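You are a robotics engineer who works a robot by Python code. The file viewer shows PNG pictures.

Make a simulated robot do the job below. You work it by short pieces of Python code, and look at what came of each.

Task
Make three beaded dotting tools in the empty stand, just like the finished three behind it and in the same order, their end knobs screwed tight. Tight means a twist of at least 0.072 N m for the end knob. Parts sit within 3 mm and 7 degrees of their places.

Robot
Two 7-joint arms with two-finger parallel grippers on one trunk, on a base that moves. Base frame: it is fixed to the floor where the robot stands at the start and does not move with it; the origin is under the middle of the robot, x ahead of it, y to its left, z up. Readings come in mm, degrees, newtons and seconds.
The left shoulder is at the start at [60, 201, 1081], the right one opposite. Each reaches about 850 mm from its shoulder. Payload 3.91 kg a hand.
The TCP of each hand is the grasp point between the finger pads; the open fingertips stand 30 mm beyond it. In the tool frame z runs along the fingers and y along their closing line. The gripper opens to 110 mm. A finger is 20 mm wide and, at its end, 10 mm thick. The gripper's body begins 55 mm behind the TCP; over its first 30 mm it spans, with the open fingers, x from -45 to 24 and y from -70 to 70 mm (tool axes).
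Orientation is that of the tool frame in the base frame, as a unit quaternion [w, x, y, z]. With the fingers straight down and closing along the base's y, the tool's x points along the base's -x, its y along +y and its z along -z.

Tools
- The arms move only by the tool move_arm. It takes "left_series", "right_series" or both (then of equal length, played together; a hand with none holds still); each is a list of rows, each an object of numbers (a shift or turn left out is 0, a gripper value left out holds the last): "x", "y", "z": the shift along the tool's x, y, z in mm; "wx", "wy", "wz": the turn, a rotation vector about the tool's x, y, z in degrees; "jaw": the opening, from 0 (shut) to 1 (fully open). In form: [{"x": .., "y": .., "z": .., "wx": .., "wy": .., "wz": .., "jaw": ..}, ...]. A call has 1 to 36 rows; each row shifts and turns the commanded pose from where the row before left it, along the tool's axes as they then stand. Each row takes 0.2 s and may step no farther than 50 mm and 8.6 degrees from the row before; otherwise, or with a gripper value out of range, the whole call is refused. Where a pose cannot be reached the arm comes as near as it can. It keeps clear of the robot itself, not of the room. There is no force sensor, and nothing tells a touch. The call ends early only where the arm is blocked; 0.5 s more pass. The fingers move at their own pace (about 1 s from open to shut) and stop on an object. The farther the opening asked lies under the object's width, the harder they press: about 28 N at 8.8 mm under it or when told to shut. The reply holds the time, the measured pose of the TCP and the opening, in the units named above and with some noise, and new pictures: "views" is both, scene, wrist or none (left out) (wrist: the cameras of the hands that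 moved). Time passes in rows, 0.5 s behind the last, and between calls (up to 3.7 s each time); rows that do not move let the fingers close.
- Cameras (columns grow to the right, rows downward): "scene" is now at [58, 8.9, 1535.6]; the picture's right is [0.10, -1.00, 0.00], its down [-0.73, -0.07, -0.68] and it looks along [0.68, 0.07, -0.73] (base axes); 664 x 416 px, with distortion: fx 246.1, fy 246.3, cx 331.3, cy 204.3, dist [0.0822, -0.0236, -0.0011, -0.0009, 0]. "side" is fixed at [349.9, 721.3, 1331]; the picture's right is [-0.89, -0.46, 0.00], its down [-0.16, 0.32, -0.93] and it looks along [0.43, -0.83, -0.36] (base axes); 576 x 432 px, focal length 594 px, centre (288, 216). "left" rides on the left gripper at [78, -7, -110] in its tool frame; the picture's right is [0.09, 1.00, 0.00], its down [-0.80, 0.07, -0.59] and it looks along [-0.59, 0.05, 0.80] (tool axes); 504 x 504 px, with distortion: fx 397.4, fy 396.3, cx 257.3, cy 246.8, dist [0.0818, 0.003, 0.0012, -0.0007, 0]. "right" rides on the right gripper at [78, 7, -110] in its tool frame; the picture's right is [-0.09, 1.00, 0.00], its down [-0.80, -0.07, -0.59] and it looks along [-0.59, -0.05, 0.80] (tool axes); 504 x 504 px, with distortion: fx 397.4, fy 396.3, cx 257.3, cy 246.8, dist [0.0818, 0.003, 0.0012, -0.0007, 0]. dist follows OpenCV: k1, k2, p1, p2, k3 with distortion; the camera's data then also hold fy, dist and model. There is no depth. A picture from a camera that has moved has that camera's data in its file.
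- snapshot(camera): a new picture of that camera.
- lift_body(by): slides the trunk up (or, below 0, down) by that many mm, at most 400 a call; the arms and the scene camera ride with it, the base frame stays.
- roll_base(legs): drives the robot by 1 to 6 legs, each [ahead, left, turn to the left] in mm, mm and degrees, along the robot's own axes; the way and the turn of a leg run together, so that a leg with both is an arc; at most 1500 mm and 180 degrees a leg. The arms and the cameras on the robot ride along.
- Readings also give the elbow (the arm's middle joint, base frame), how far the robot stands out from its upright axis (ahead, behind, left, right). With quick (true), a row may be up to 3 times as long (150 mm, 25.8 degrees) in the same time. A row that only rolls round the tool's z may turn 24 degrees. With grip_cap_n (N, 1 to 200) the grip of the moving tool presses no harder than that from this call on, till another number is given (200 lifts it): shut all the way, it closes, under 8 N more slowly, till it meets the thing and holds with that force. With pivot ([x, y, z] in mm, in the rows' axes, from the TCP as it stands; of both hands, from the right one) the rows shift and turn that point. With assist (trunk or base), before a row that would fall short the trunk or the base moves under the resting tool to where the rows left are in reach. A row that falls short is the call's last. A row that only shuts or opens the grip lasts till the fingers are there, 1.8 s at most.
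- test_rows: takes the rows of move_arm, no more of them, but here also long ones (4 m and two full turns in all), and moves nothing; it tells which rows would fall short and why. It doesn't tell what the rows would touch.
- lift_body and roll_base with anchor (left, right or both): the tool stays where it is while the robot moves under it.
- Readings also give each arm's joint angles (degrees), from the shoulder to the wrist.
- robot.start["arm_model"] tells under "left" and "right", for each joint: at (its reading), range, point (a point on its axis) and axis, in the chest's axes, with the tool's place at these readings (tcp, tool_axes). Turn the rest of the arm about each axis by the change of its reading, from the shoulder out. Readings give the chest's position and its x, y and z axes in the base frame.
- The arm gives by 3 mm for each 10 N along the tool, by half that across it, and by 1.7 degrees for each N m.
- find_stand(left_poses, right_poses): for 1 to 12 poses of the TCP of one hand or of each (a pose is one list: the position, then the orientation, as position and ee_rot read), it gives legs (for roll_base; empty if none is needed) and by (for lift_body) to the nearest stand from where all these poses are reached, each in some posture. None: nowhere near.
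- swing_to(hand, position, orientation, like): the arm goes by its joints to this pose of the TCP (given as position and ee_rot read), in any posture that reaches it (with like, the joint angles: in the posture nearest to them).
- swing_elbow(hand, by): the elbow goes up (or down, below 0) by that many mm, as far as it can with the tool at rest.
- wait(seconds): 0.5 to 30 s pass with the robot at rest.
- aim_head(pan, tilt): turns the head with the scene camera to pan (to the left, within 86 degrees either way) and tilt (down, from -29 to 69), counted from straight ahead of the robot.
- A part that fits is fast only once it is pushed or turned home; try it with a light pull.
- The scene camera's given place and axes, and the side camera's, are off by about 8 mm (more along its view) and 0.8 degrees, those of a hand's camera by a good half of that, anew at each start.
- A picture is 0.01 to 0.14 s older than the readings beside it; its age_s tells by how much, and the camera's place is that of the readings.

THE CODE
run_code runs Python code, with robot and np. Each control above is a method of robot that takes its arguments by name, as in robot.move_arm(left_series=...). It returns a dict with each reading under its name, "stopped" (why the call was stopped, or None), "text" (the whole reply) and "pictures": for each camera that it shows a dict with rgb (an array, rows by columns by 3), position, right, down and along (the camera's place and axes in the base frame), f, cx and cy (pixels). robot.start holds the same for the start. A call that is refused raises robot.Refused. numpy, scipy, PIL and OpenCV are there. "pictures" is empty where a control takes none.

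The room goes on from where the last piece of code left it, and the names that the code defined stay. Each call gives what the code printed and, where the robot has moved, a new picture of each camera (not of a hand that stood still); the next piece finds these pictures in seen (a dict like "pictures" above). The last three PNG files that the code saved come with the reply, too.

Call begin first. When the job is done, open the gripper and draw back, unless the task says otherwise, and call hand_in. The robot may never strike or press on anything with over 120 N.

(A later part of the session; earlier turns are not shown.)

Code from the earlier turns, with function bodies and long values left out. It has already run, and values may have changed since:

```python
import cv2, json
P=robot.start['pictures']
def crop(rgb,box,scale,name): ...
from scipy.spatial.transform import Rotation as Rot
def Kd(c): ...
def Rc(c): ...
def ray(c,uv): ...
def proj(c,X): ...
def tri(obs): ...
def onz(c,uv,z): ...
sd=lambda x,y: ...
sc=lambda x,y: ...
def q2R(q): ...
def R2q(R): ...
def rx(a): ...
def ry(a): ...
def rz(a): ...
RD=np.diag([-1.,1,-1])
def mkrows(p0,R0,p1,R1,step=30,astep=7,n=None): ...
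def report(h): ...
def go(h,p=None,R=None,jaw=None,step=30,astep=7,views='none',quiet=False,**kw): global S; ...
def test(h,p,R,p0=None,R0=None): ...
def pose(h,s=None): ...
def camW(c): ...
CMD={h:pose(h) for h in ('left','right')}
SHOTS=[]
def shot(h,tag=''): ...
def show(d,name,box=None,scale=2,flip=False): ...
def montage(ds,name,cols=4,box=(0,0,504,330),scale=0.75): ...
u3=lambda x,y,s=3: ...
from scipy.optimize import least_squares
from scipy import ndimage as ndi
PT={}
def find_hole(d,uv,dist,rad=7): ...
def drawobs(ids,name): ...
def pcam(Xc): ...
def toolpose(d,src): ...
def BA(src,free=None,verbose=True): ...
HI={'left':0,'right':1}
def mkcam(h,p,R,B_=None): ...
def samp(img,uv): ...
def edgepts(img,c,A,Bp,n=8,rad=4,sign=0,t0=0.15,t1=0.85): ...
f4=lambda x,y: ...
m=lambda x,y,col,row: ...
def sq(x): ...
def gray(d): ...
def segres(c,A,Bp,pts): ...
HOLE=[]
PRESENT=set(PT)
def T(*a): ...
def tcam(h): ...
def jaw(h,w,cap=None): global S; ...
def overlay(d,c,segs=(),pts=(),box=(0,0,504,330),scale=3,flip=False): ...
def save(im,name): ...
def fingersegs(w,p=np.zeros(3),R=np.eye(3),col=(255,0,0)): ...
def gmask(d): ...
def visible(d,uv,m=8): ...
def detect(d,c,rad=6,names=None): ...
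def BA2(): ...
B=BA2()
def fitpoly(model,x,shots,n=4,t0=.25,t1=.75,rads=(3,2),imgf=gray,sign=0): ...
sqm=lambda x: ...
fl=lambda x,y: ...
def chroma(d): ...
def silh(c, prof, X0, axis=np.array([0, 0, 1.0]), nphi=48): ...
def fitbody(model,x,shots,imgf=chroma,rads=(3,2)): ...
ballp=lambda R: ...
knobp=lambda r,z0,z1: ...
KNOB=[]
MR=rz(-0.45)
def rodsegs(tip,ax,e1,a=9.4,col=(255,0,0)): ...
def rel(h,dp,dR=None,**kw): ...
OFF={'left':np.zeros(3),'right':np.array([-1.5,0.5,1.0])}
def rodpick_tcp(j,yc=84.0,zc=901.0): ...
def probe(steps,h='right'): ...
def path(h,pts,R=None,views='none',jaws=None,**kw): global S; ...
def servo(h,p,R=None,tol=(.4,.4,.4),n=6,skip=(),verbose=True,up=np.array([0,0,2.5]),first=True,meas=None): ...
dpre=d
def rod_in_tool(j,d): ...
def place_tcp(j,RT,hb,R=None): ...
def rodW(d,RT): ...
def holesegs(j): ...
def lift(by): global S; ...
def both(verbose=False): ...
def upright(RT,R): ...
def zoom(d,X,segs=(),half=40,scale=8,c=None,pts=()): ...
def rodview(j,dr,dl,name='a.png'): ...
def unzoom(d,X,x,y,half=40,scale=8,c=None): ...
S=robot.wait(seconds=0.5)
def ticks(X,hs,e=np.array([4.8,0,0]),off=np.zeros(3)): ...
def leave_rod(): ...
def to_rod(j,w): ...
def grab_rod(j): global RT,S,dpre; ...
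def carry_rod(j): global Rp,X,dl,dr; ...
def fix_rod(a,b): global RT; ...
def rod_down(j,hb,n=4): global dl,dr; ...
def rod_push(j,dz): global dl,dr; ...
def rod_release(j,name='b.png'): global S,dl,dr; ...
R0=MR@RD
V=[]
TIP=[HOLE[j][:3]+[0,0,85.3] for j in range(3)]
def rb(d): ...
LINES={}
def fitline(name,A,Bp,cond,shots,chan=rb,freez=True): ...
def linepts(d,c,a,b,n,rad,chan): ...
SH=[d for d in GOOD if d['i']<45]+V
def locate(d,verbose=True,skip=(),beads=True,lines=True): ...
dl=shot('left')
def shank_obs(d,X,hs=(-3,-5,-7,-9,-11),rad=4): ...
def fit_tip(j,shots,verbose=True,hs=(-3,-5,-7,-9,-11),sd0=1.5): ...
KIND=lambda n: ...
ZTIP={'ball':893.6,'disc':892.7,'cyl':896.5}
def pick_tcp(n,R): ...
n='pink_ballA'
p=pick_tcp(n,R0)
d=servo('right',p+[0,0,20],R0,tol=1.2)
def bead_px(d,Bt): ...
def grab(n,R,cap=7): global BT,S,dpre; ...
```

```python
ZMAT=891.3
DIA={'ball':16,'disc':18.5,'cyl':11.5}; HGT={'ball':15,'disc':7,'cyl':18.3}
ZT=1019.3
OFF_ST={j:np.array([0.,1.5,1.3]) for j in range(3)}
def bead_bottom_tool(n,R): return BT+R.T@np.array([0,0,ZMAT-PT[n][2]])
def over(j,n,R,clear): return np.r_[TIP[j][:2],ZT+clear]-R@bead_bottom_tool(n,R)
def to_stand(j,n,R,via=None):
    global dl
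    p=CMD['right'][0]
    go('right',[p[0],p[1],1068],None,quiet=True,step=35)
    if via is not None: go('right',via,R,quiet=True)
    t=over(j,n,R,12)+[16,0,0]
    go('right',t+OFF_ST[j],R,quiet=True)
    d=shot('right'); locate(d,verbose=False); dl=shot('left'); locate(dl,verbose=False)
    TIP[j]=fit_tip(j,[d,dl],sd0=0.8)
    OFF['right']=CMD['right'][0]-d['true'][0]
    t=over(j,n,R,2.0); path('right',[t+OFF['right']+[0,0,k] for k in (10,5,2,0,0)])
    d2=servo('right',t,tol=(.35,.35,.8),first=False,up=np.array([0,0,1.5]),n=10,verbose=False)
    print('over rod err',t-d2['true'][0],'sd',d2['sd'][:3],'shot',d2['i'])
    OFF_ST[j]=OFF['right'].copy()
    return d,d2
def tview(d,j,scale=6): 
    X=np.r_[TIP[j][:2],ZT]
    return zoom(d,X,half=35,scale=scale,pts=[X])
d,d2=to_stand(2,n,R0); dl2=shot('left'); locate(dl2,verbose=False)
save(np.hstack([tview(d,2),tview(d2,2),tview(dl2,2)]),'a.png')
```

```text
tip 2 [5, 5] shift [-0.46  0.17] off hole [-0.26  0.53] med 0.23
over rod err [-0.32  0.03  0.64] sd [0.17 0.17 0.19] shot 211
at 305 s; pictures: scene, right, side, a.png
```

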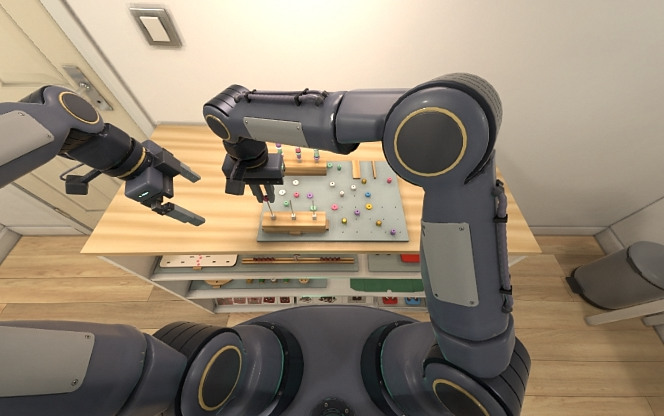

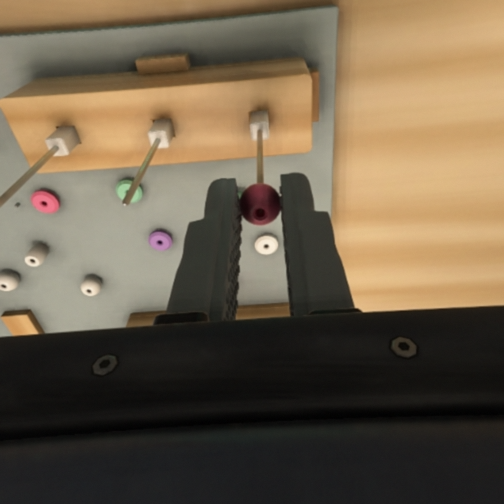

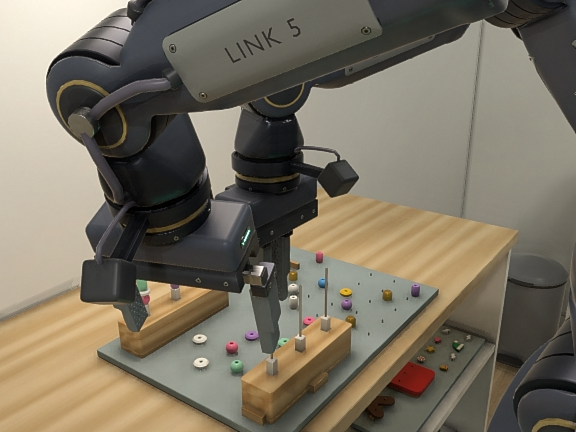

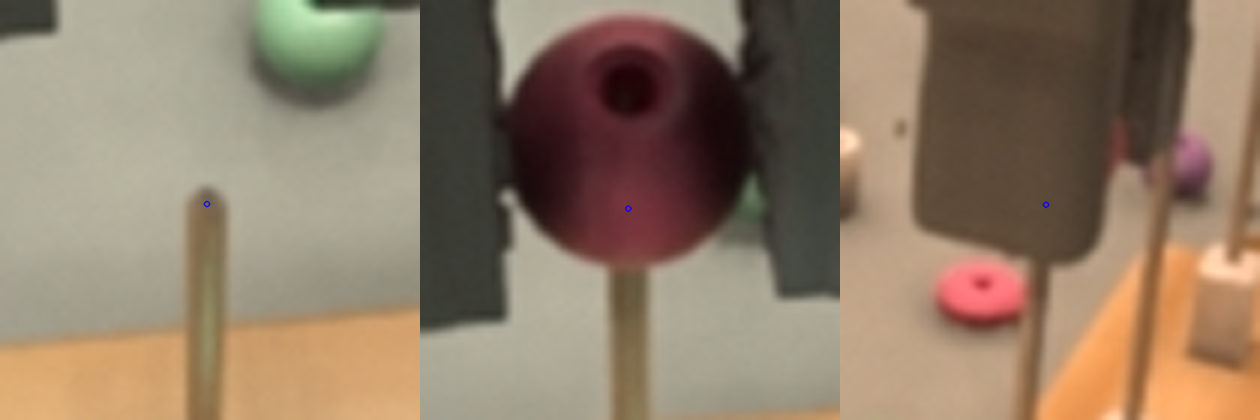

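```python
def down(dz,step=1.0,dxy=(0,0)):
    t=CMD['right'][0].copy(); k=int(np.ceil(dz/step))
    path('right',[t+np.array([dxy[0],dxy[1],-dz])*(i+1)/k for i in range(k)]+[t+[dxy[0],dxy[1],-dz]])
    d=shot('right'); locate(d,verbose=False); return d
def status(d,j,n):
    p,R=d['true']; b=p+R@bead_bottom_tool(n,R)
    print('  bead bottom - tip',b-np.r_[TIP[j][:2],ZT],'w',d['w'])
def bview(d,scale=6): return zoom(d,BT+[0,0,3],half=35,scale=scale,c=tcam('right'),pts=[BT])
ims=[bview(d2)]
d=down(6); status(d,2,n); ims.append(bview(d))
save(np.hstack(ims),'a.png')
```

```text
bead bottom - tip [ 0.04  0.3  -4.19] w 15.7
at 306 s; pictures: scene, right, side, a.png
```

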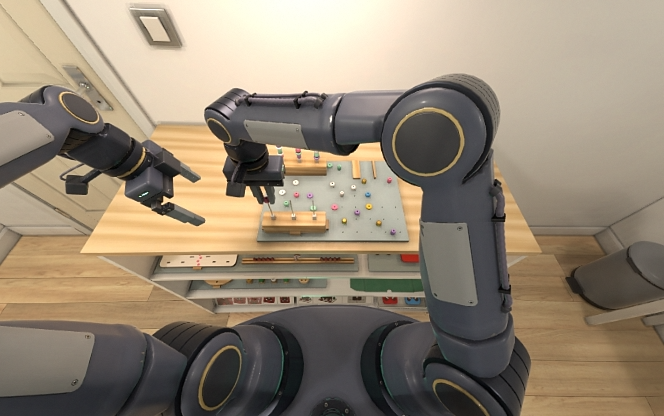

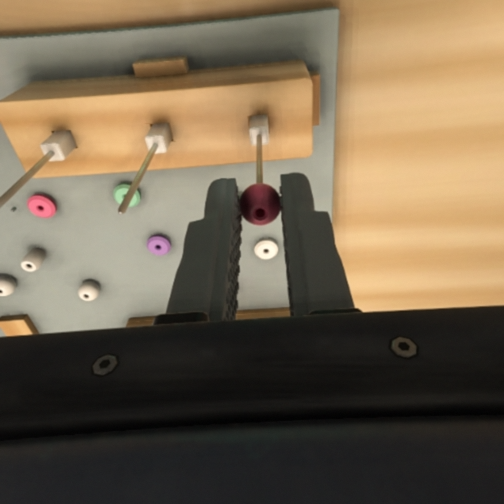

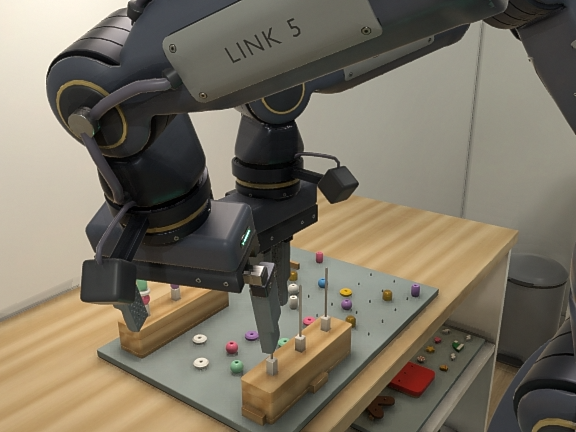

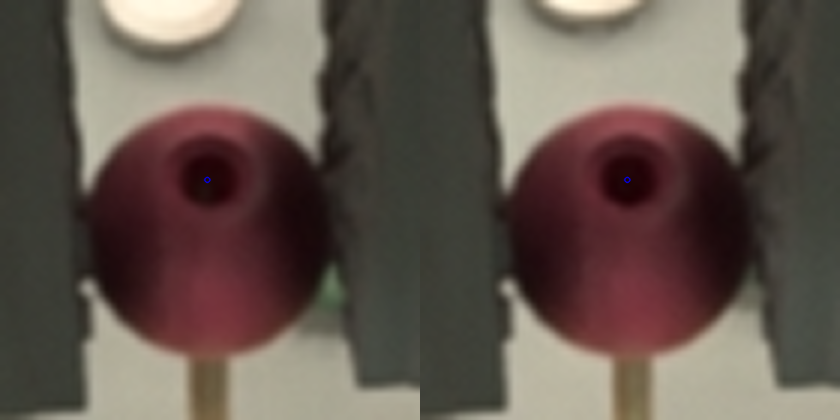

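```python
STACK={0:950.9,1:950.9,2:950.9}
def slide_release(j,n,R,gap=2.0):
    global S
    ims=[]
    p,Rt=SHOTS[-1]['true']; zb=(p+Rt@bead_bottom_tool(n,R))[2]
    rest=zb-STACK[j]-gap
    first=min(rest,HGT[KIND(n)]+2)
    d=down(first,step=2); status(d,j,n); ims.append(bview(d))
    p,Rt=d['true']; b=p+Rt@bead_bottom_tool(n,R); rest=b[2]-STACK[j]-gap
    if rest>1:
        tgt=HOLE[j][:2]+(TIP[j][:2]-HOLE[j][:2])*(STACK[j]-925)/(ZT-925)
        d=down(rest,step=3.5,dxy=0.5*(tgt-b[:2])); status(d,j,n)
    ims.append(bview(d))
    jaw('right',DIA[KIND(n)]+6); S=robot.wait(seconds=0.5); d=shot('right'); ims.append(bview(d))
    q=CMD['right'][0]; H=1068-q[2]
    path('right',[q+[0,0,k] for k in (3,8,*np.linspace(8,H,5)[1:])] if H>12 else [q+[0,0,3],q+[0,0,max(H,8)]])
    STACK[j]+=HGT[KIND(n)]
    return ims
ims=slide_release(2,n,R0)
save(np.hstack(ims),'a.png')
```

```text
bead bottom - tip [  0.21   0.64 -20.73] w 15.7
  bead bottom - tip [  1.26   0.94 -67.51] w 15.7
at 315 s; pictures: scene, right, side, a.png
```

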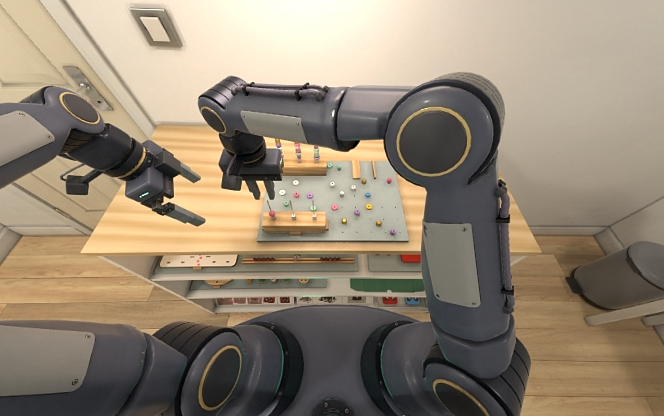

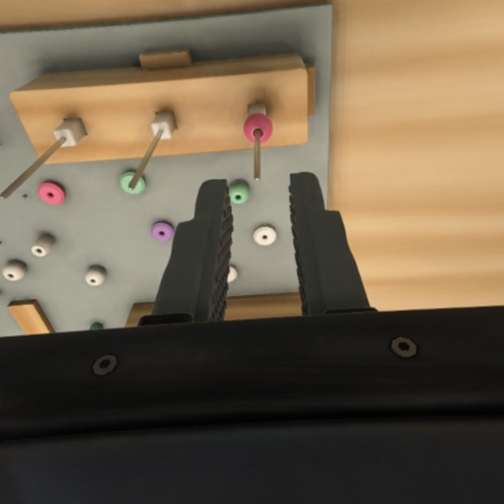

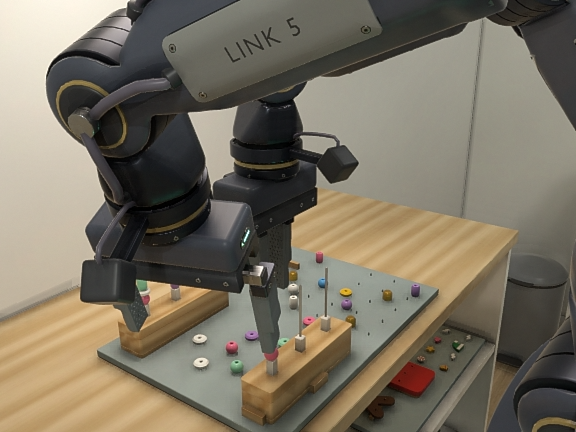

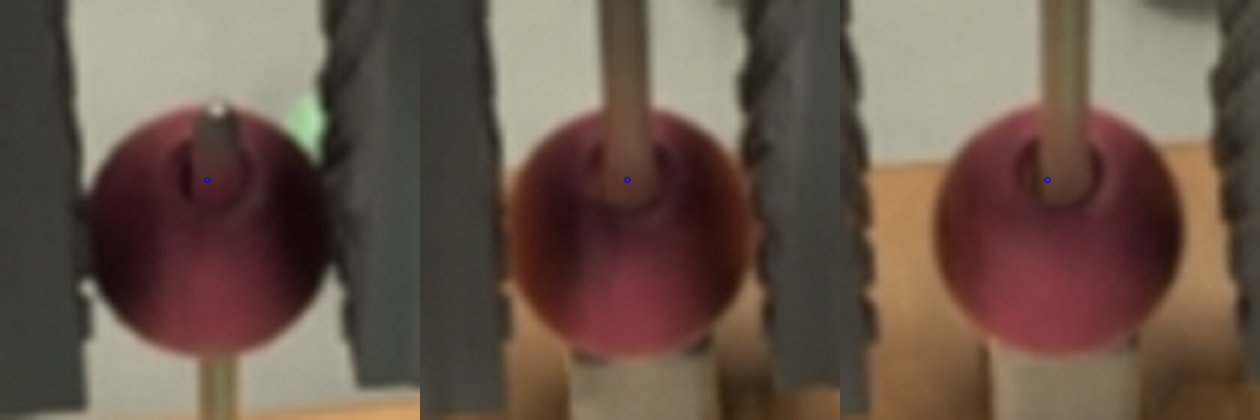

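```python
# pegs
def peg_cands(d):
    g=d['rgb'].astype(np.float32).mean(2); a=np.abs(cv2.GaussianBlur(g,(0,0),0.8)-cv2.medianBlur(g.astype(np.uint8),11)); a=cv2.GaussianBlur(a,(0,0),1.5)
    mx=(a==ndi.maximum_filter(a,9))&(a>6); out=[]
    ch=cv2.dilate(chroma(d),np.ones((13,13),np.uint8))
    for v,u in zip(*np.nonzero(mx)):
        if visible(d,(u,v)) and ch[v,u]<45: out.append(onz(d['c'],(u,v),893.5)[:2])
    return out
C=np.array(sum([peg_cands(d) for d in SHOTS[:24]],[])); PEGS=[]
used=np.zeros(len(C),bool)
for i in range(len(C)):
    m=(np.linalg.norm(C-C[i],axis=1)<1.8)&~used
    if m.sum()>=3:
        q=np.median(C[m],0); used|=np.linalg.norm(C-q,axis=1)<4
        if 530<q[0]<826 and -38<q[1]<376 and min(np.linalg.norm(q-v[:2]) for v in PT.values())>12: PEGS.append(q)
print(np.array(PEGS))
save(overlay(SHOTS[23],SHOTS[23]['c'],pts=[[*q,893.5] for q in PEGS]),'a.png')
# side camera
cs=camW(P['side']); obs=[('white_discB',(438,551)),('white_discA',(444,647)),('pink_ballB',(567,570)),('green_ball',(586,647)),('purple_disc',(647,538)),('white_ballB',(680,398)),('white_cyl',(813,387)),('purple_ball',(1026,401)),('pink_ballA',(1032,256)),('purple_cyl',(1303,342)),('green_cyl',(576,314)),('blue_ball',(931,317))]
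X3=np.array([PT[k] for k,_ in obs]+[HOLE[2][:3],HOLE[1][:3],HOLE[0][:3]]); U=np.array([sd(*u) for _,u in obs]+[sd(729,688),sd(842,597),sd(942,516)]) if callable(sd) else None
def mks(x):
    R=Rot.from_rotvec(np.radians(x[3:])).as_matrix()@Rc(cs); return dict(cs,position=cs['position']+x[:3],right=R[:,0],down=R[:,1],along=R[:,2])
s=least_squares(lambda x:np.r_[(proj(mks(x),X3)-U).ravel()/.3,x[:3]/8,x[3:]/.8],np.zeros(6)); SIDE=mks(s.x); print(s.x,np.std(s.fun)*.3)
def boxsegs(lo,hi,p,R,col=(255,0,0)):
    import itertools
    out=[]
    for ax in range(3):
        o=[a for a in range(3) if a!=ax]
        for i,j in itertools.product((0,1),(0,1)):
            a=np.zeros(3);a[o[0]]=(lo,hi)[i][o[0]];a[o[1]]=(lo,hi)[j][o[1]];b=a.copy();a[ax]=lo[ax];b[ax]=hi[ax]
            out.append((p+R@a,p+R@b,col))
    return out
def gboxes(h,w):
    I=np.eye(3);z=np.zeros(3)
    bx=[([-45,-70,-85],[24,70,-55],z,I),([-45,-62,-125],[35,62,-85],z,I),([-42,-42,-205],[42,42,-125],z,I),([-18,-18,-36],[18,18,0],B['mt'][HI[h]],B['mR'][HI[h]])]
    for s in (-1,1):
        bx+=[([-10,min(s*w/2,s*(w/2+10)),0],[10,max(s*w/2,s*(w/2+10)),30],z,I),([-12,min(s*w/2,s*(w/2+16)),-55],[12,max(s*w/2,s*(w/2+16)),2],z,I)]
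    return bx
def gsegs(h,w,p,R): return sum([boxsegs(lo,hi,p+R@t,R@Q) for lo,hi,t,Q in gboxes(h,w)],[])
go('left',[540,520,1180],rz(-70)@ry(-20)@RD,quiet=True)
go('right',[640,330,1075],rz(27)@R0,quiet=True)
ds=shot('side'); d=shot('right'); locate(d)
save(overlay(ds,SIDE,gsegs('right',22,*d['true']),box=(100,30,400,330),scale=4),'b.png')
```

```text
[[594.74  20.68]
 [594.19 -19.04]
 [636.95 139.32]
 [636.65  99.7 ]
 [636.2   20.56]
 [636.04 -19.31]
 [678.39  99.45]
 [758.91  59.3 ]
 [757.85  10.27]
 [765.44  10.94]
 [780.92  10.05]
 [790.34  60.07]
 [809.4    7.97]
 [759.67 122.38]
 [757.82  39.54]
 [765.84  71.56]
 [765.37  51.52]
 [780.06  49.08]
 [788.92 124.63]
 [779.97  17.78]
 [796.33 107.42]
 [757.51  65.54]
 [758.2   53.73]
 [767.11 110.45]
 [767.6   62.79]
 [791.88  71.62]
 [595.03  60.6 ]
 [769.83  42.53]
 [595.    99.99]
 [770.15 116.36]
 [553.88  60.98]
 [552.79  21.12]
 [553.27 100.12]
 [553.07 -18.82]
 [553.4  140.05]
 [793.31  49.57]
 [767.27 127.41]
 [595.8  139.32]
 [780.47  42.61]
 [765.76  57.58]
 [782.    62.47]
 [780.39  55.9 ]
 [792.82  11.24]
 [767.91  47.97]
 [790.94   3.62]]
[ 1.43  0.96  7.82  0.61  0.19 -0.86] 0.2907799852331756
loc 218 right n 5 [4, 12] x [ 0.37  0.6  -0.29  0.03 -0.   -0.  ] sd [0.15 0.18 0.24] rms 0.40 true-cmd [-0.58 -0.78 -2.43]
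at 317 s; pictures: scene, right, left, side, a.png, b.png
```

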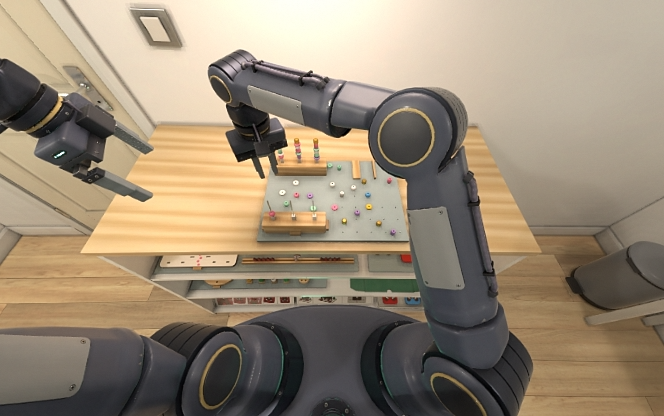

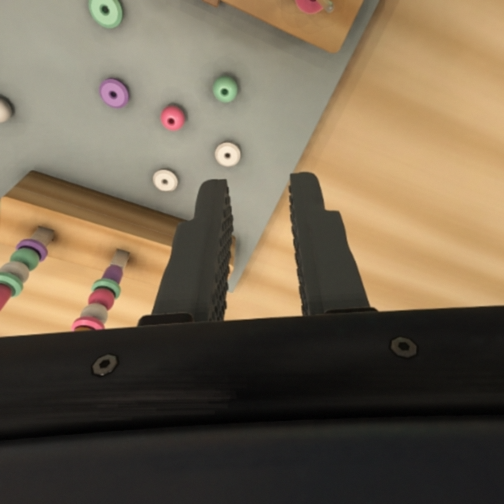

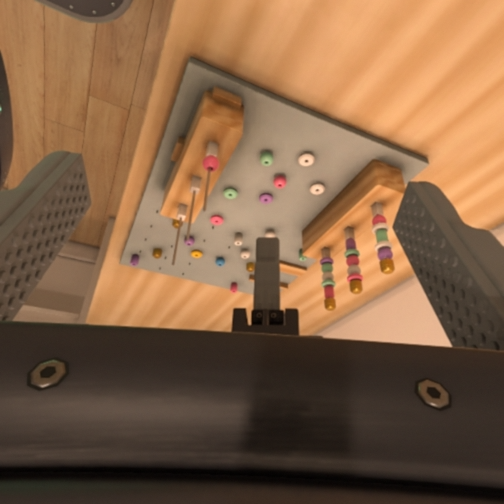

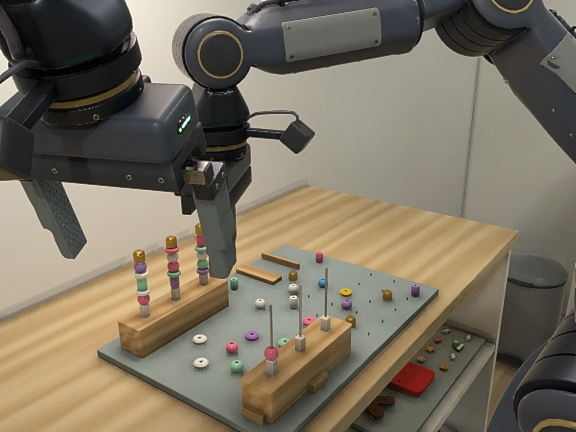

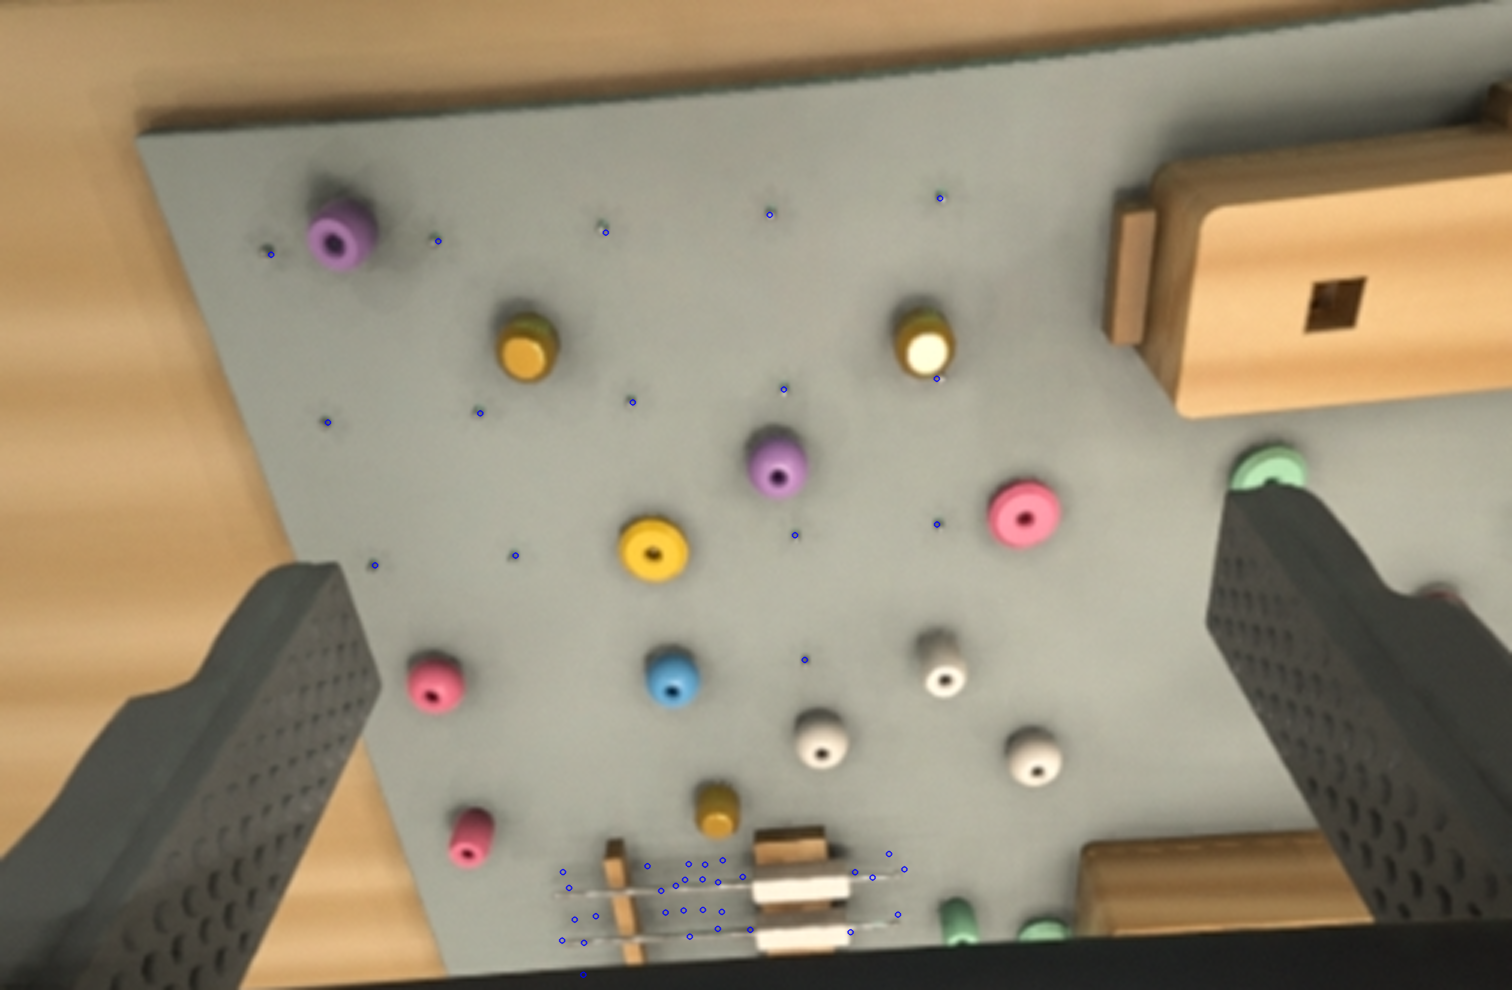

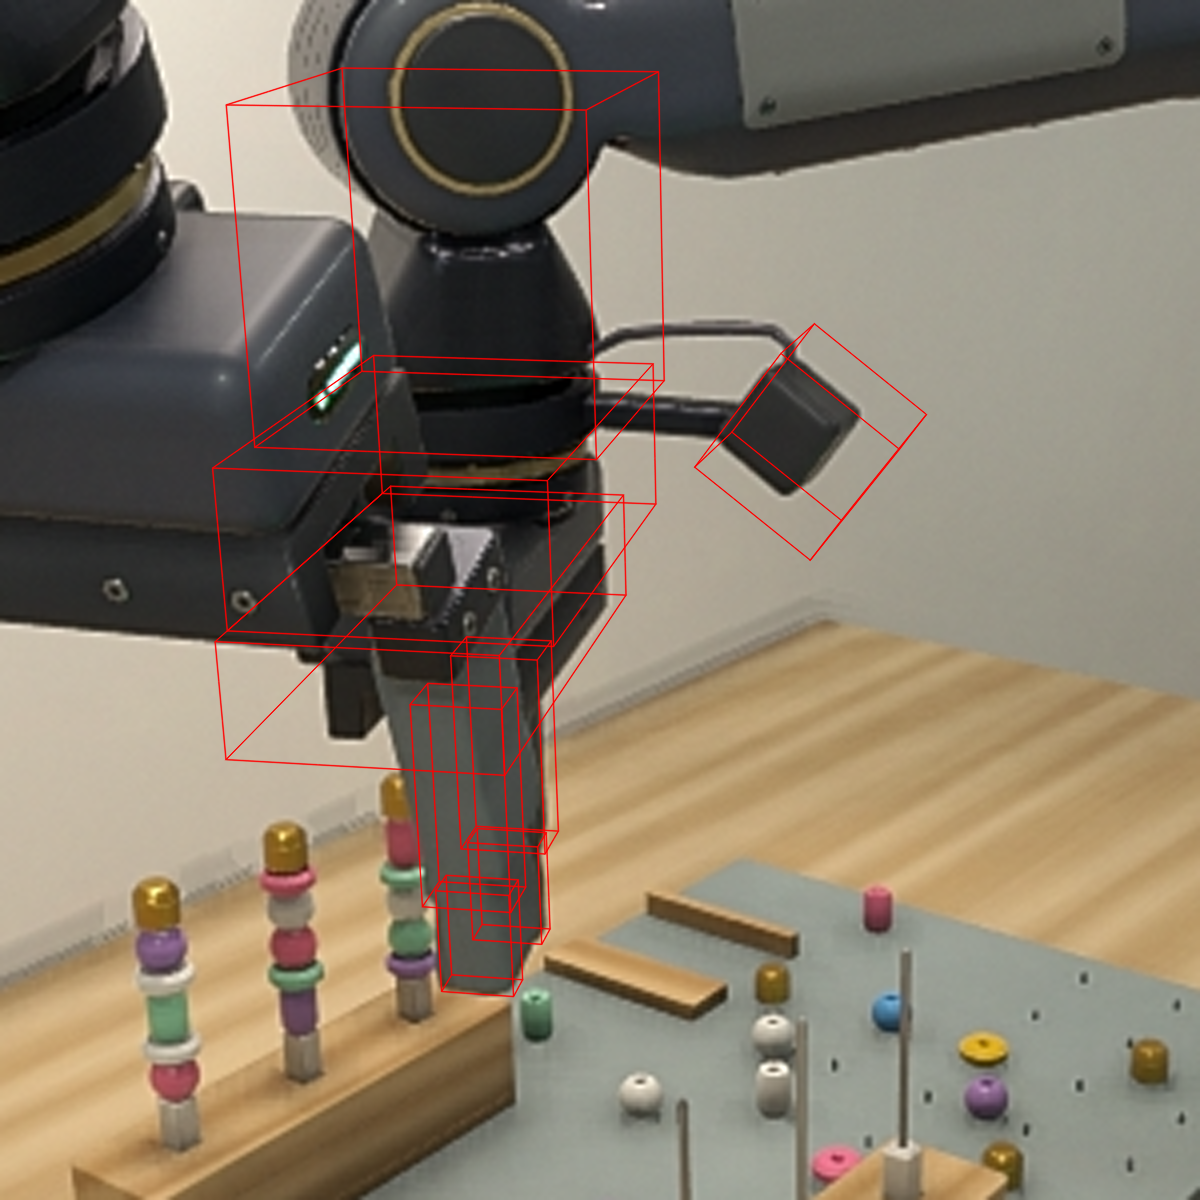

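```python
PEGS=[q for q in PEGS if q[0]<700]
XFM=np.array([785.3,272.2])
FIN=[XFM+MR[:2,:2]@[0,s*55.1] for s in (-1,0,1)]
def obstacles(excl=None,full=False):
    O=[]
    def cyl(name,xy,r,z0,z1):
        ph=np.linspace(0,2*np.pi,12,endpoint=False)
        O.append((name,np.array([[xy[0]+r*np.cos(a),xy[1]+r*np.sin(a),z] for a in ph for z in np.linspace(z0,z1,max(2,int((z1-z0)/4)))])))
    def box(name,x0,x1,y0,y1,z1):
        xs=np.linspace(x0,x1,int((x1-x0)/3)+2);ys=np.linspace(y0,y1,int((y1-y0)/3)+2)
        O.append((name,np.array([[x,y,z] for x in xs for y in ys for z in ((z1,) if (x0<x<x1 and y0<y<y1) else np.linspace(ZMAT,z1,8))])))
    for q in PEGS: cyl('peg',q,1.3,ZMAT,896.5)
    for n in PRESENT:
        if n!=excl: cyl(n,PT[n][:2],DIA[KIND(n)]/2,ZMAT,ZMAT+HGT[KIND(n)])
    for k in KNOBS_LEFT:
        if 'knob%d'%k!=excl: cyl('knob%d'%k,KNOB[k][:2],6.7,ZMAT,907.5)
    for j in range(3):
        cyl('rod%d'%j,TIP[j][:2],3,950,1021); cyl('stack%d'%j,TIP[j][:2],10,934,1013 if full else STACK[j]+1)
        cyl('fin%d'%j,FIN[j],10,934,1033)
    box('stand',553,597,188,360,934); box('cleat',560,590,177,370,905); box('cleat2',543,607,258,290,905); box('fstand',763,807.5,186.5,358,934)
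    box('rest',746,825,77,102,900.5); box('rest2',746,825,24,32,904)
    return O
KNOBS_LEFT={0,1,2}
def clearance(p,R,w,excl=None,h='right',full=False,lifts=(0,10,20,40,60,80,100,130)):
    res={}
    for name,X in obstacles(excl,full):
        for dz in lifts:
            Xt=(X-p-[0,0,dz])@R
            for k,(lo,hi,t,Q) in enumerate(gboxes(h,w)):
                Y=(Xt-t)@Q; dd=np.linalg.norm(np.maximum(0,np.maximum(np.array(lo)-Y,Y-np.array(hi))),axis=1).min()
                if dd<res.get(name,(1e9,))[0]: res[name]=(round(float(dd),1),k)
    return sorted([(v[0],k,v[1]) for k,v in res.items()])[:3]
def pick_tcp(n,R):
    tilt=abs(R[2,0])
    return np.r_[PT[n][:2],ZTIP[KIND(n)]+max(0,10*tilt-(ZTIP[KIND(n)]-892.3))]-30*R[:,2]
ZTIP={'ball':893.6,'disc':892.3,'cyl':896.5}
GR={n:(0,0) for n in PRESENT}
GR.update(white_discB=(0,-8),green_cyl=(90,0),green_discB=(-90,8),purple_cyl=(90,0),pink_disc=(-35,0))
RG=lambda n:MR@rz(GR[n][0])@ry(GR[n][1])@RD
for n in sorted(PRESENT-{'yellow_disc','blue_ball','white_cyl'}):
    print(n,GR[n],clearance(pick_tcp(n,RG(n)),RG(n),DIA[KIND(n)]+4.5,n,full=True))
c=SHOTS[57]['c']; print(onz(c,(253,28),ZMAT),onz(c,(330,22),ZMAT))
```

```text
green_ball (0, 0) [(9.1, 'rod2', 3), (11.4, 'stack2', 3), (15.9, 'pink_ballB', 4)]
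green_cyl (90, 0) [(11.7, 'green_discB', 4), (16.8, 'fin0', 0), (29.1, 'fstand', 7)]
green_discA (0, 0) [(12.8, 'stack1', 1), (12.9, 'stack0', 1), (17.6, 'cleat2', 6)]
green_discB (-90, 8) [(0.5, 'fstand', 4), (11.3, 'fin1', 3), (12.3, 'fin0', 1)]
pink_ballB (0, 0) [(6.5, 'rod1', 3), (7.9, 'stack1', 3), (11.4, 'purple_disc', 4)]
pink_cyl (0, 0) [(19.9, 'rest2', 6), (52.9, 'knob0', 7), (60.3, 'blue_ball', 7)]
pink_disc (-35, 0) [(2.5, 'rod0', 3), (3.6, 'peg', 4), (6.6, 'stack0', 3)]
purple_ball (0, 0) [(10.3, 'peg', 6), (12.1, 'yellow_disc', 4), (20.0, 'knob2', 6)]
purple_cyl (90, 0) [(8.6, 'peg', 4), (21.5, 'knob1', 4), (74.9, 'yellow_disc', 5)]
purple_disc (0, 0) [(8.2, 'stack0', 3), (9.9, 'rod0', 3), (9.9, 'stack1', 3)]
white_ballA (0, 0) [(15.2, 'knob0', 4), (17.5, 'white_cyl', 7), (17.7, 'peg', 4)]
white_ballB (0, 0) [(10.4, 'fin0', 0), (25.0, 'white_cyl', 5), (29.7, 'fin1', 0)]
white_discA (0, 0) [(15.4, 'stack2', 3), (15.7, 'pink_ballB', 4), (16.2, 'rod2', 3)]
white_discB (0, -8) [(12.6, 'fin0', 0), (12.6, 'fin1', 0), (12.6, 'fin2', 0)]
[762.6 190.2 891.3] [804.57 188.72 891.3 ]
at 317 s; pictures: none, as the robot has not moved
```

```python
for n in ('pink_ballB','purple_disc','green_ball'): GR[n]=(0,4)
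for g in [(0,0),(20,0),(35,0),(50,0),(-35,5)]:
    n='pink_disc';GR[n]=g; print(g,clearance(pick_tcp(n,RG(n)),RG(n),DIA[KIND(n)]+4.5,n,full=True))
def tip_end(d,X):
    c=d['c']; uv=proj(c,[X,X-[0,0,10]]); dv=uv[0]-uv[1]; dv/=np.linalg.norm(dv); nv=np.array([-dv[1],dv[0]])
    a=d['rgb'].astype(np.float32); s=np.arange(-10,12,.25)
    pr=np.mean([samp(a[...,2],uv[0]+np.outer(s,dv)+k*nv) for k in (-2,-1.5,1.5,2)],0)
    lo=np.median(pr[s<-4]); hi=np.median(pr[s>7]); 
    if hi-lo<25: return None
    k=np.nonzero(pr<(lo+hi)/2)[0].max()
    if k>=len(s)-1: return None
    return s[k]+.25*((lo+hi)/2-pr[k])/(pr[k+1]-pr[k]),dv,hi-lo
T0=[fit_tip(j,V,verbose=False) for j in range(3)]
for j in range(3): print(j,T0[j],tip_end(V[j],T0[j]))
dd=[x for x in SHOTS[206:210] if x['h']=='right' and 'c' in x][0]; print(dd['i'],tip_end(dd,T0[2]))
```

```text
(0, 0) [(0.6, 'peg', 4), (17.1, 'stack0', 1), (24.1, 'rod0', 1)]
(20, 0) [(0.0, 'peg', 4), (3.1, 'stack0', 1), (9.5, 'rod0', 1)]
(35, 0) [(0.6, 'peg', 4), (1.3, 'stack0', 0), (8.3, 'rod0', 0)]
(50, 0) [(3.6, 'stack0', 0), (5.5, 'peg', 4), (10.5, 'rod0', 0)]
(-35, 5) [(3.3, 'peg', 4), (7.0, 'rod0', 3), (14.9, 'stack0', 3)]
0 [ 573.66  219.03 1018.99] (np.float64(1.729959860444069), array([0.02, 1.  ]), np.float32(61.685425))
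1 [ 574.07  273.91 1018.9 ] (np.float64(1.943787842988968), array([0.01, 1.  ]), np.float32(81.7711))
2 [ 574.65  329.1  1018.89] (np.float64(1.3112627118825912), array([0.03, 1.  ]), np.float32(70.3801))
207 (np.float64(0.9422239512205124), array([-0.01,  1.  ]), np.float32(72.36459))
at 317 s; pictures: none, as the robot has not moved
```

```python
GR['pink_disc']=(-45,6)
for j in range(3): TIP[j]=np.r_[T0[j][:2],1018.95]
ZT=1019.2
def update_tip(j,d):
    X=fit_tip(j,[d],verbose=False,sd0=1.0); e=tip_end(d,X); dx=None
    if e is not None:
        px=(proj(d['c'],X+[1,0,0])[0]-proj(d['c'],X)[0])@e[1]; dx=(e[0]-1.6)/px
        if abs(dx)<2.5: X[0]+=dx*(0.6 if abs(dx)<0.7 else 0.9)
    print('  tip',j,'moved',(X-TIP[j])[:2],'dx meas',dx,'off hole',X[:2]-HOLE[j][:2]); TIP[j]=X
def to_stand(j,n,R):
    p=CMD['right'][0]
    go('right',[p[0],p[1],1072],None,quiet=True,step=35)
    t=over(j,n,R,14)+[17,0,0]
    go('right',np.r_[t[:2]+[25,0],1075],R,quiet=True,step=35)
    path('right',[t+OFF_ST[j]]*2)
    d=shot('right'); locate(d,verbose=False); update_tip(j,d)
    OFF['right']=CMD['right'][0]-d['true'][0]
    t=over(j,n,R,2.0); path('right',[t+OFF['right']+[0,0,k] for k in (12,6,3,1,1)])
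    d2=servo('right',t,tol=(.35,.35,.8),first=False,up=np.array([0,0,1.5]),n=12,verbose=False)
    print('  over rod err',t-d2['true'][0],'sd',d2['sd'][:3],'shot',d2['i'])
    OFF_ST[j]=OFF['right'].copy()
    return d,d2
def fetch(n,j):
    global CUR,dover
    R=RG(n); p=pick_tcp(n,R); w=DIA[KIND(n)]+4.5
    cl=clearance(p,R,w,n); print(n,'clearance',cl)
    q=CMD['right'][0]; go('right',[q[0],q[1],max(q[2],1072)],quiet=True)
    go('right',[p[0],p[1],1075],R,jaw=w/110,quiet=True,step=35)
    d=shot('right'); locate(d,verbose=False); OFF['right']=CMD['right'][0]-d['true'][0]
    go('right',p+OFF['right']+[0,0,45],quiet=True)
    d=servo('right',p+[0,0,HGT[KIND(n)]+6 if n!='green_discB' else 46],R,tol=1.0,verbose=False)
    ims=grab(n,R)
    Rs=MR@ry(GR[n][1])@RD; CUR=(n,j,Rs)
    d,dover=to_stand(j,n,Rs)
    save(np.vstack([np.hstack(ims),np.hstack([tview(d,j),bview(d),bview(dover)])]),'a.png')
def shiftpx(d0,d1):
    uv=np.round(proj(tcam('right'),BT+[0,0,2])[0]).astype(int); r=11;m=6
    a=gray(d0)[uv[1]-r:uv[1]+r,uv[0]-r:uv[0]+r]; b=gray(d1)[uv[1]-r-m:uv[1]+r+m,uv[0]-r-m:uv[0]+r+m]
    cc=cv2.matchTemplate(cv2.resize(b,None,fx=4,fy=4,interpolation=cv2.INTER_CUBIC),cv2.resize(a,None,fx=4,fy=4,interpolation=cv2.INTER_CUBIC),cv2.TM_CCOEFF_NORMED)
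    y,x=np.unravel_index(cc.argmax(),cc.shape); return np.array([x/4-m,y/4-m]),cc.max()
def thread():
    n,j,R=CUR; ims=[]
    d=down(4.5); status(d,j,n); sh,cc=shiftpx(dover,d); print('  shift',sh,cc); ims.append(bview(d))
    p,Rt=d['true']; lag=(p[2]-dover['true'][0][2])+4.5
    if np.abs(sh).max()>0.8 or lag>1.6:
        save(np.hstack(ims),'b.png'); raise RuntimeError('bead shifted or hand lagged %s %s'%(sh,lag))
    d1=down(2.5); status(d1,j,n); sh,cc=shiftpx(d,d1); lag=(d1['true'][0][2]-dover['true'][0][2])+7; print('  shift',sh,cc,'lag',lag)
    if (np.abs(sh).max()>0.8 and KIND(n)!='disc') or lag>1.9:
        save(np.hstack(ims+[bview(d1)]),'b.png'); raise RuntimeError('bead shifted or hand lagged')
    d=d1
    while True:
        p,Rt=d['true']; b=p+Rt@bead_bottom_tool(n,R); rest=b[2]-STACK[j]-3.0
        if rest<1.2: break
        tgt=HOLE[j][:2]+(TIP[j][:2]-HOLE[j][:2])*(b[2]-925)/(ZT-925)
        d=down(min(rest,16),step=3,dxy=np.clip(0.6*(tgt-b[:2]),-.7,.7))
    status(d,j,n); ims.append(bview(d))
    jaw('right',DIA[KIND(n)]+6); globals()['S']=robot.wait(seconds=0.5); d=shot('right'); ims.append(bview(d))
    q=CMD['right'][0]; H=1072-q[2]
    path('right',[q+[0,0,k] for k in (3,8,*np.linspace(8,H,5)[1:])])
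    STACK[j]+=HGT[KIND(n)]
    save(np.hstack(ims),'b.png')
go('left',[500,600,1150],rz(-70)@ry(-20)@RD,quiet=True)
fetch('purple_cyl',1)
```

```text
purple_cyl clearance [(8.6, 'peg', 4), (21.5, 'knob1', 4), (74.9, 'yellow_disc', 5)]
purple_cyl pick err [ 0.04  0.31 -0.63] sd [0.07 0.16 0.23] shot 225
width 11.6 11.6 BT [-0.34  0.02 18.29] px pred [259.95 213.09] closed [260.69 213.8 ] lifted [260.74 214.54]
  tip 1 moved [ 0.1  -0.11] dx meas 0.1806472954094376 off hole [0.04 0.2 ]
  over rod err [ 0.1   0.26 -0.14] sd [0.15 0.15 0.13] shot 232
at 341 s; pictures: scene, right, left, side, a.png
```

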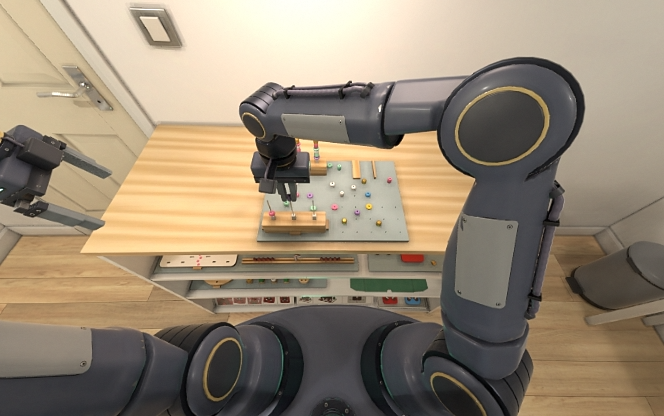

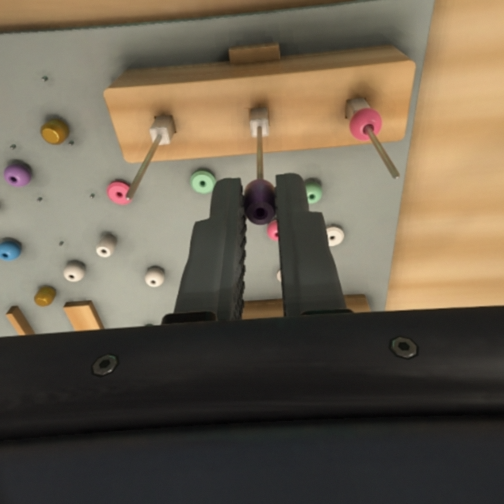

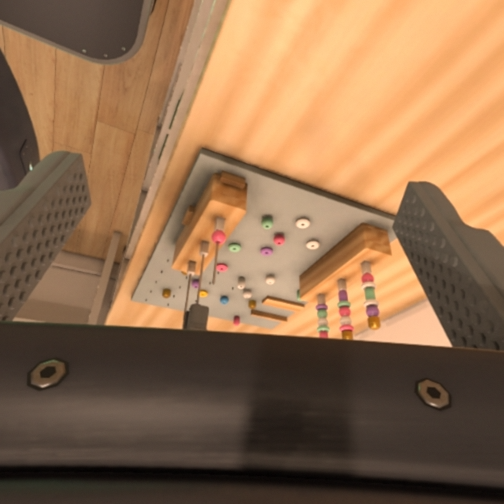

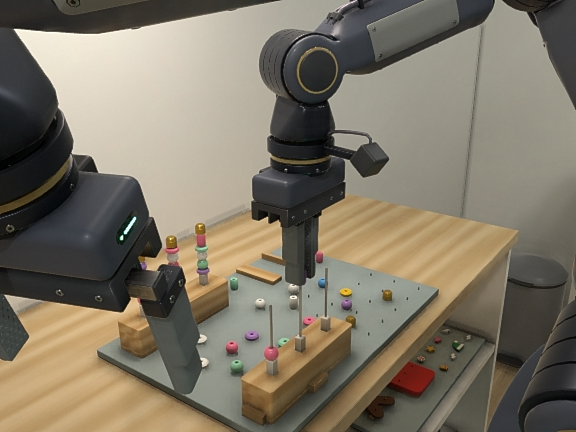

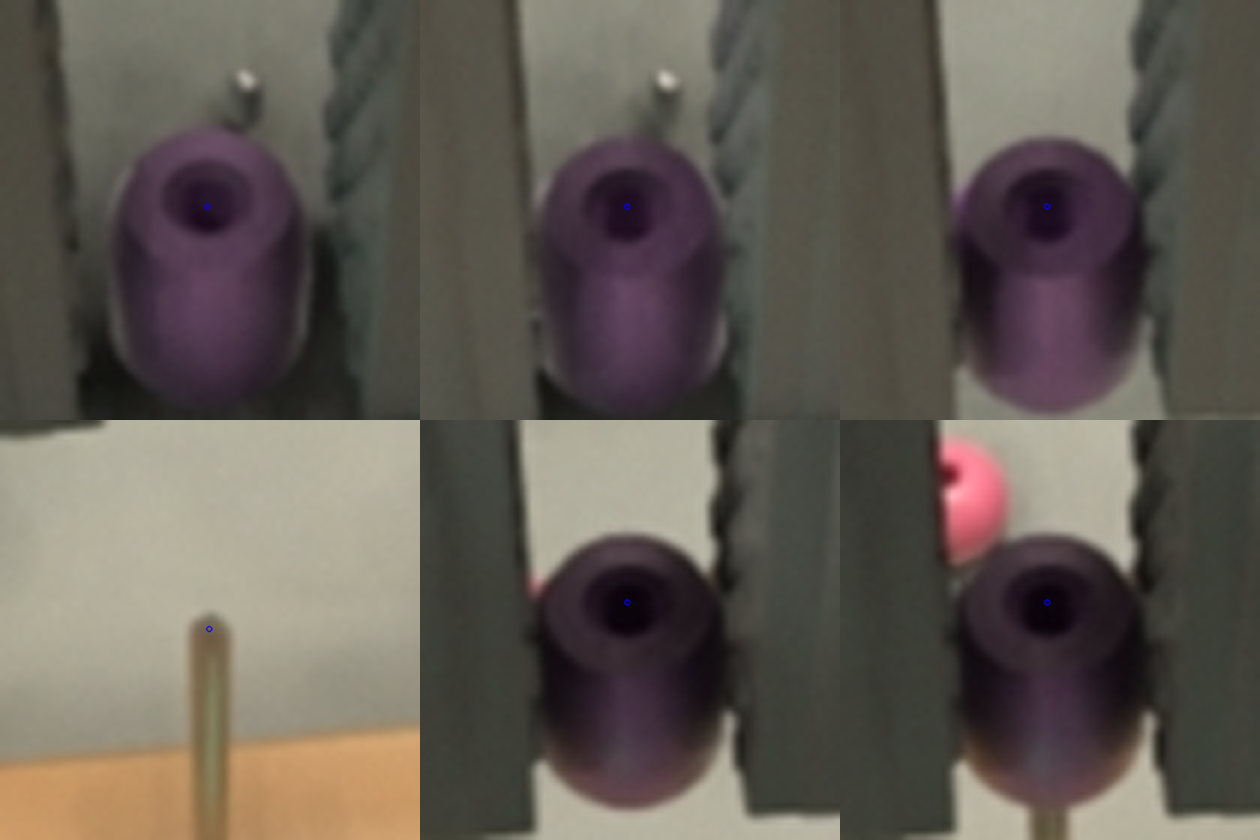

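```python
def grab(n,R,cap=7):
    global S,BT,dpre
    p=pick_tcp(n,R); t=p+OFF['right']
    path('right',[t+[0,0,k] for k in (12,6,3,1.2,1.2)])
    yax=np.abs(R[:,1]); tol=np.where(yax>.6,0.3,0.8); tol[2]=0.4 if KIND(n)=='disc' else 0.7
    d=servo('right',p,tol=tol,first=False,up=np.array([0,0,1.5]),n=14,verbose=False); dpre=d
    pt,Rt=d['true']; print(n,'pick err',p-pt,'sd',d['sd'][:3],'shot',d['i'])
    B0=Rt.T@(PT[n]-pt)
    jaw('right',0,cap=cap); S=robot.wait(seconds=0.7); d0=shot('right'); w0=S['right_width']
    PRESENT.discard(n); p0,R0_=locate(d0,verbose=False)
    BT=B0; sh,cc=shiftpx(d,d0)
    c=tcam('right'); zt=(R0_.T@(PT[n]-p0))[2]; zt=0.5*(zt+B0[2])
    B1=onz(c,proj(c,B0)[0]+(sh if cc>0.8 else 0),zt)
    q=CMD['right'][0]
    path('right',[q+[0,0,k] for k in (1.5,3,5,8,14,25)]); d1=shot('right')
    BT=B1*[1,0,1]
    print('  width',w0,S['right_width'],'B0',B0,'B1',B1,'close shift',sh,'%.2f'%cc,'lift shift',shiftpx(d0,d1))
    if abs(S['right_width']-DIA[KIND(n)])>1.5: 
        save(np.hstack([bview(x) for x in (d,d0,d1)]),'a.png'); raise RuntimeError('grip width')
    return [bview(x) for x in (d,d0,d1)]
thread()
fetch('purple_disc',0)
```

```text
bead bottom - tip [ 0.09  0.65 -2.44] w 11.7
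  shift [0. 0.] 0.995578
  bead bottom - tip [ 0.23  0.23 -5.15] w 11.7
  shift [0. 0.] 0.9948588 lag -0.2898013080302917
  bead bottom - tip [  0.76  -0.79 -65.01] w 11.7
purple_disc clearance [(11.4, 'pink_ballB', 6), (19.6, 'rod0', 3), (21.7, 'rod1', 3)]
purple_disc pick err [ 0.29 -0.26  0.21] sd [0.04 0.05 0.06] shot 244
  width 17.3 17.3 B0 [ 0.13 -0.17 25.06] B1 [-0.03  0.01 25.3 ] close shift [0.5 0. ] 0.94 lift shift (array([0.25, 2.  ]), np.float32(0.66963106))
  tip 0 moved [0.11 0.03] dx meas 0.17459289899222347 off hole [0.   0.55]
  over rod err [-0.26  0.24 -0.31] sd [0.13 0.2  0.14] shot 249
at 368 s; pictures: scene, right, side, b.png, a.png
```

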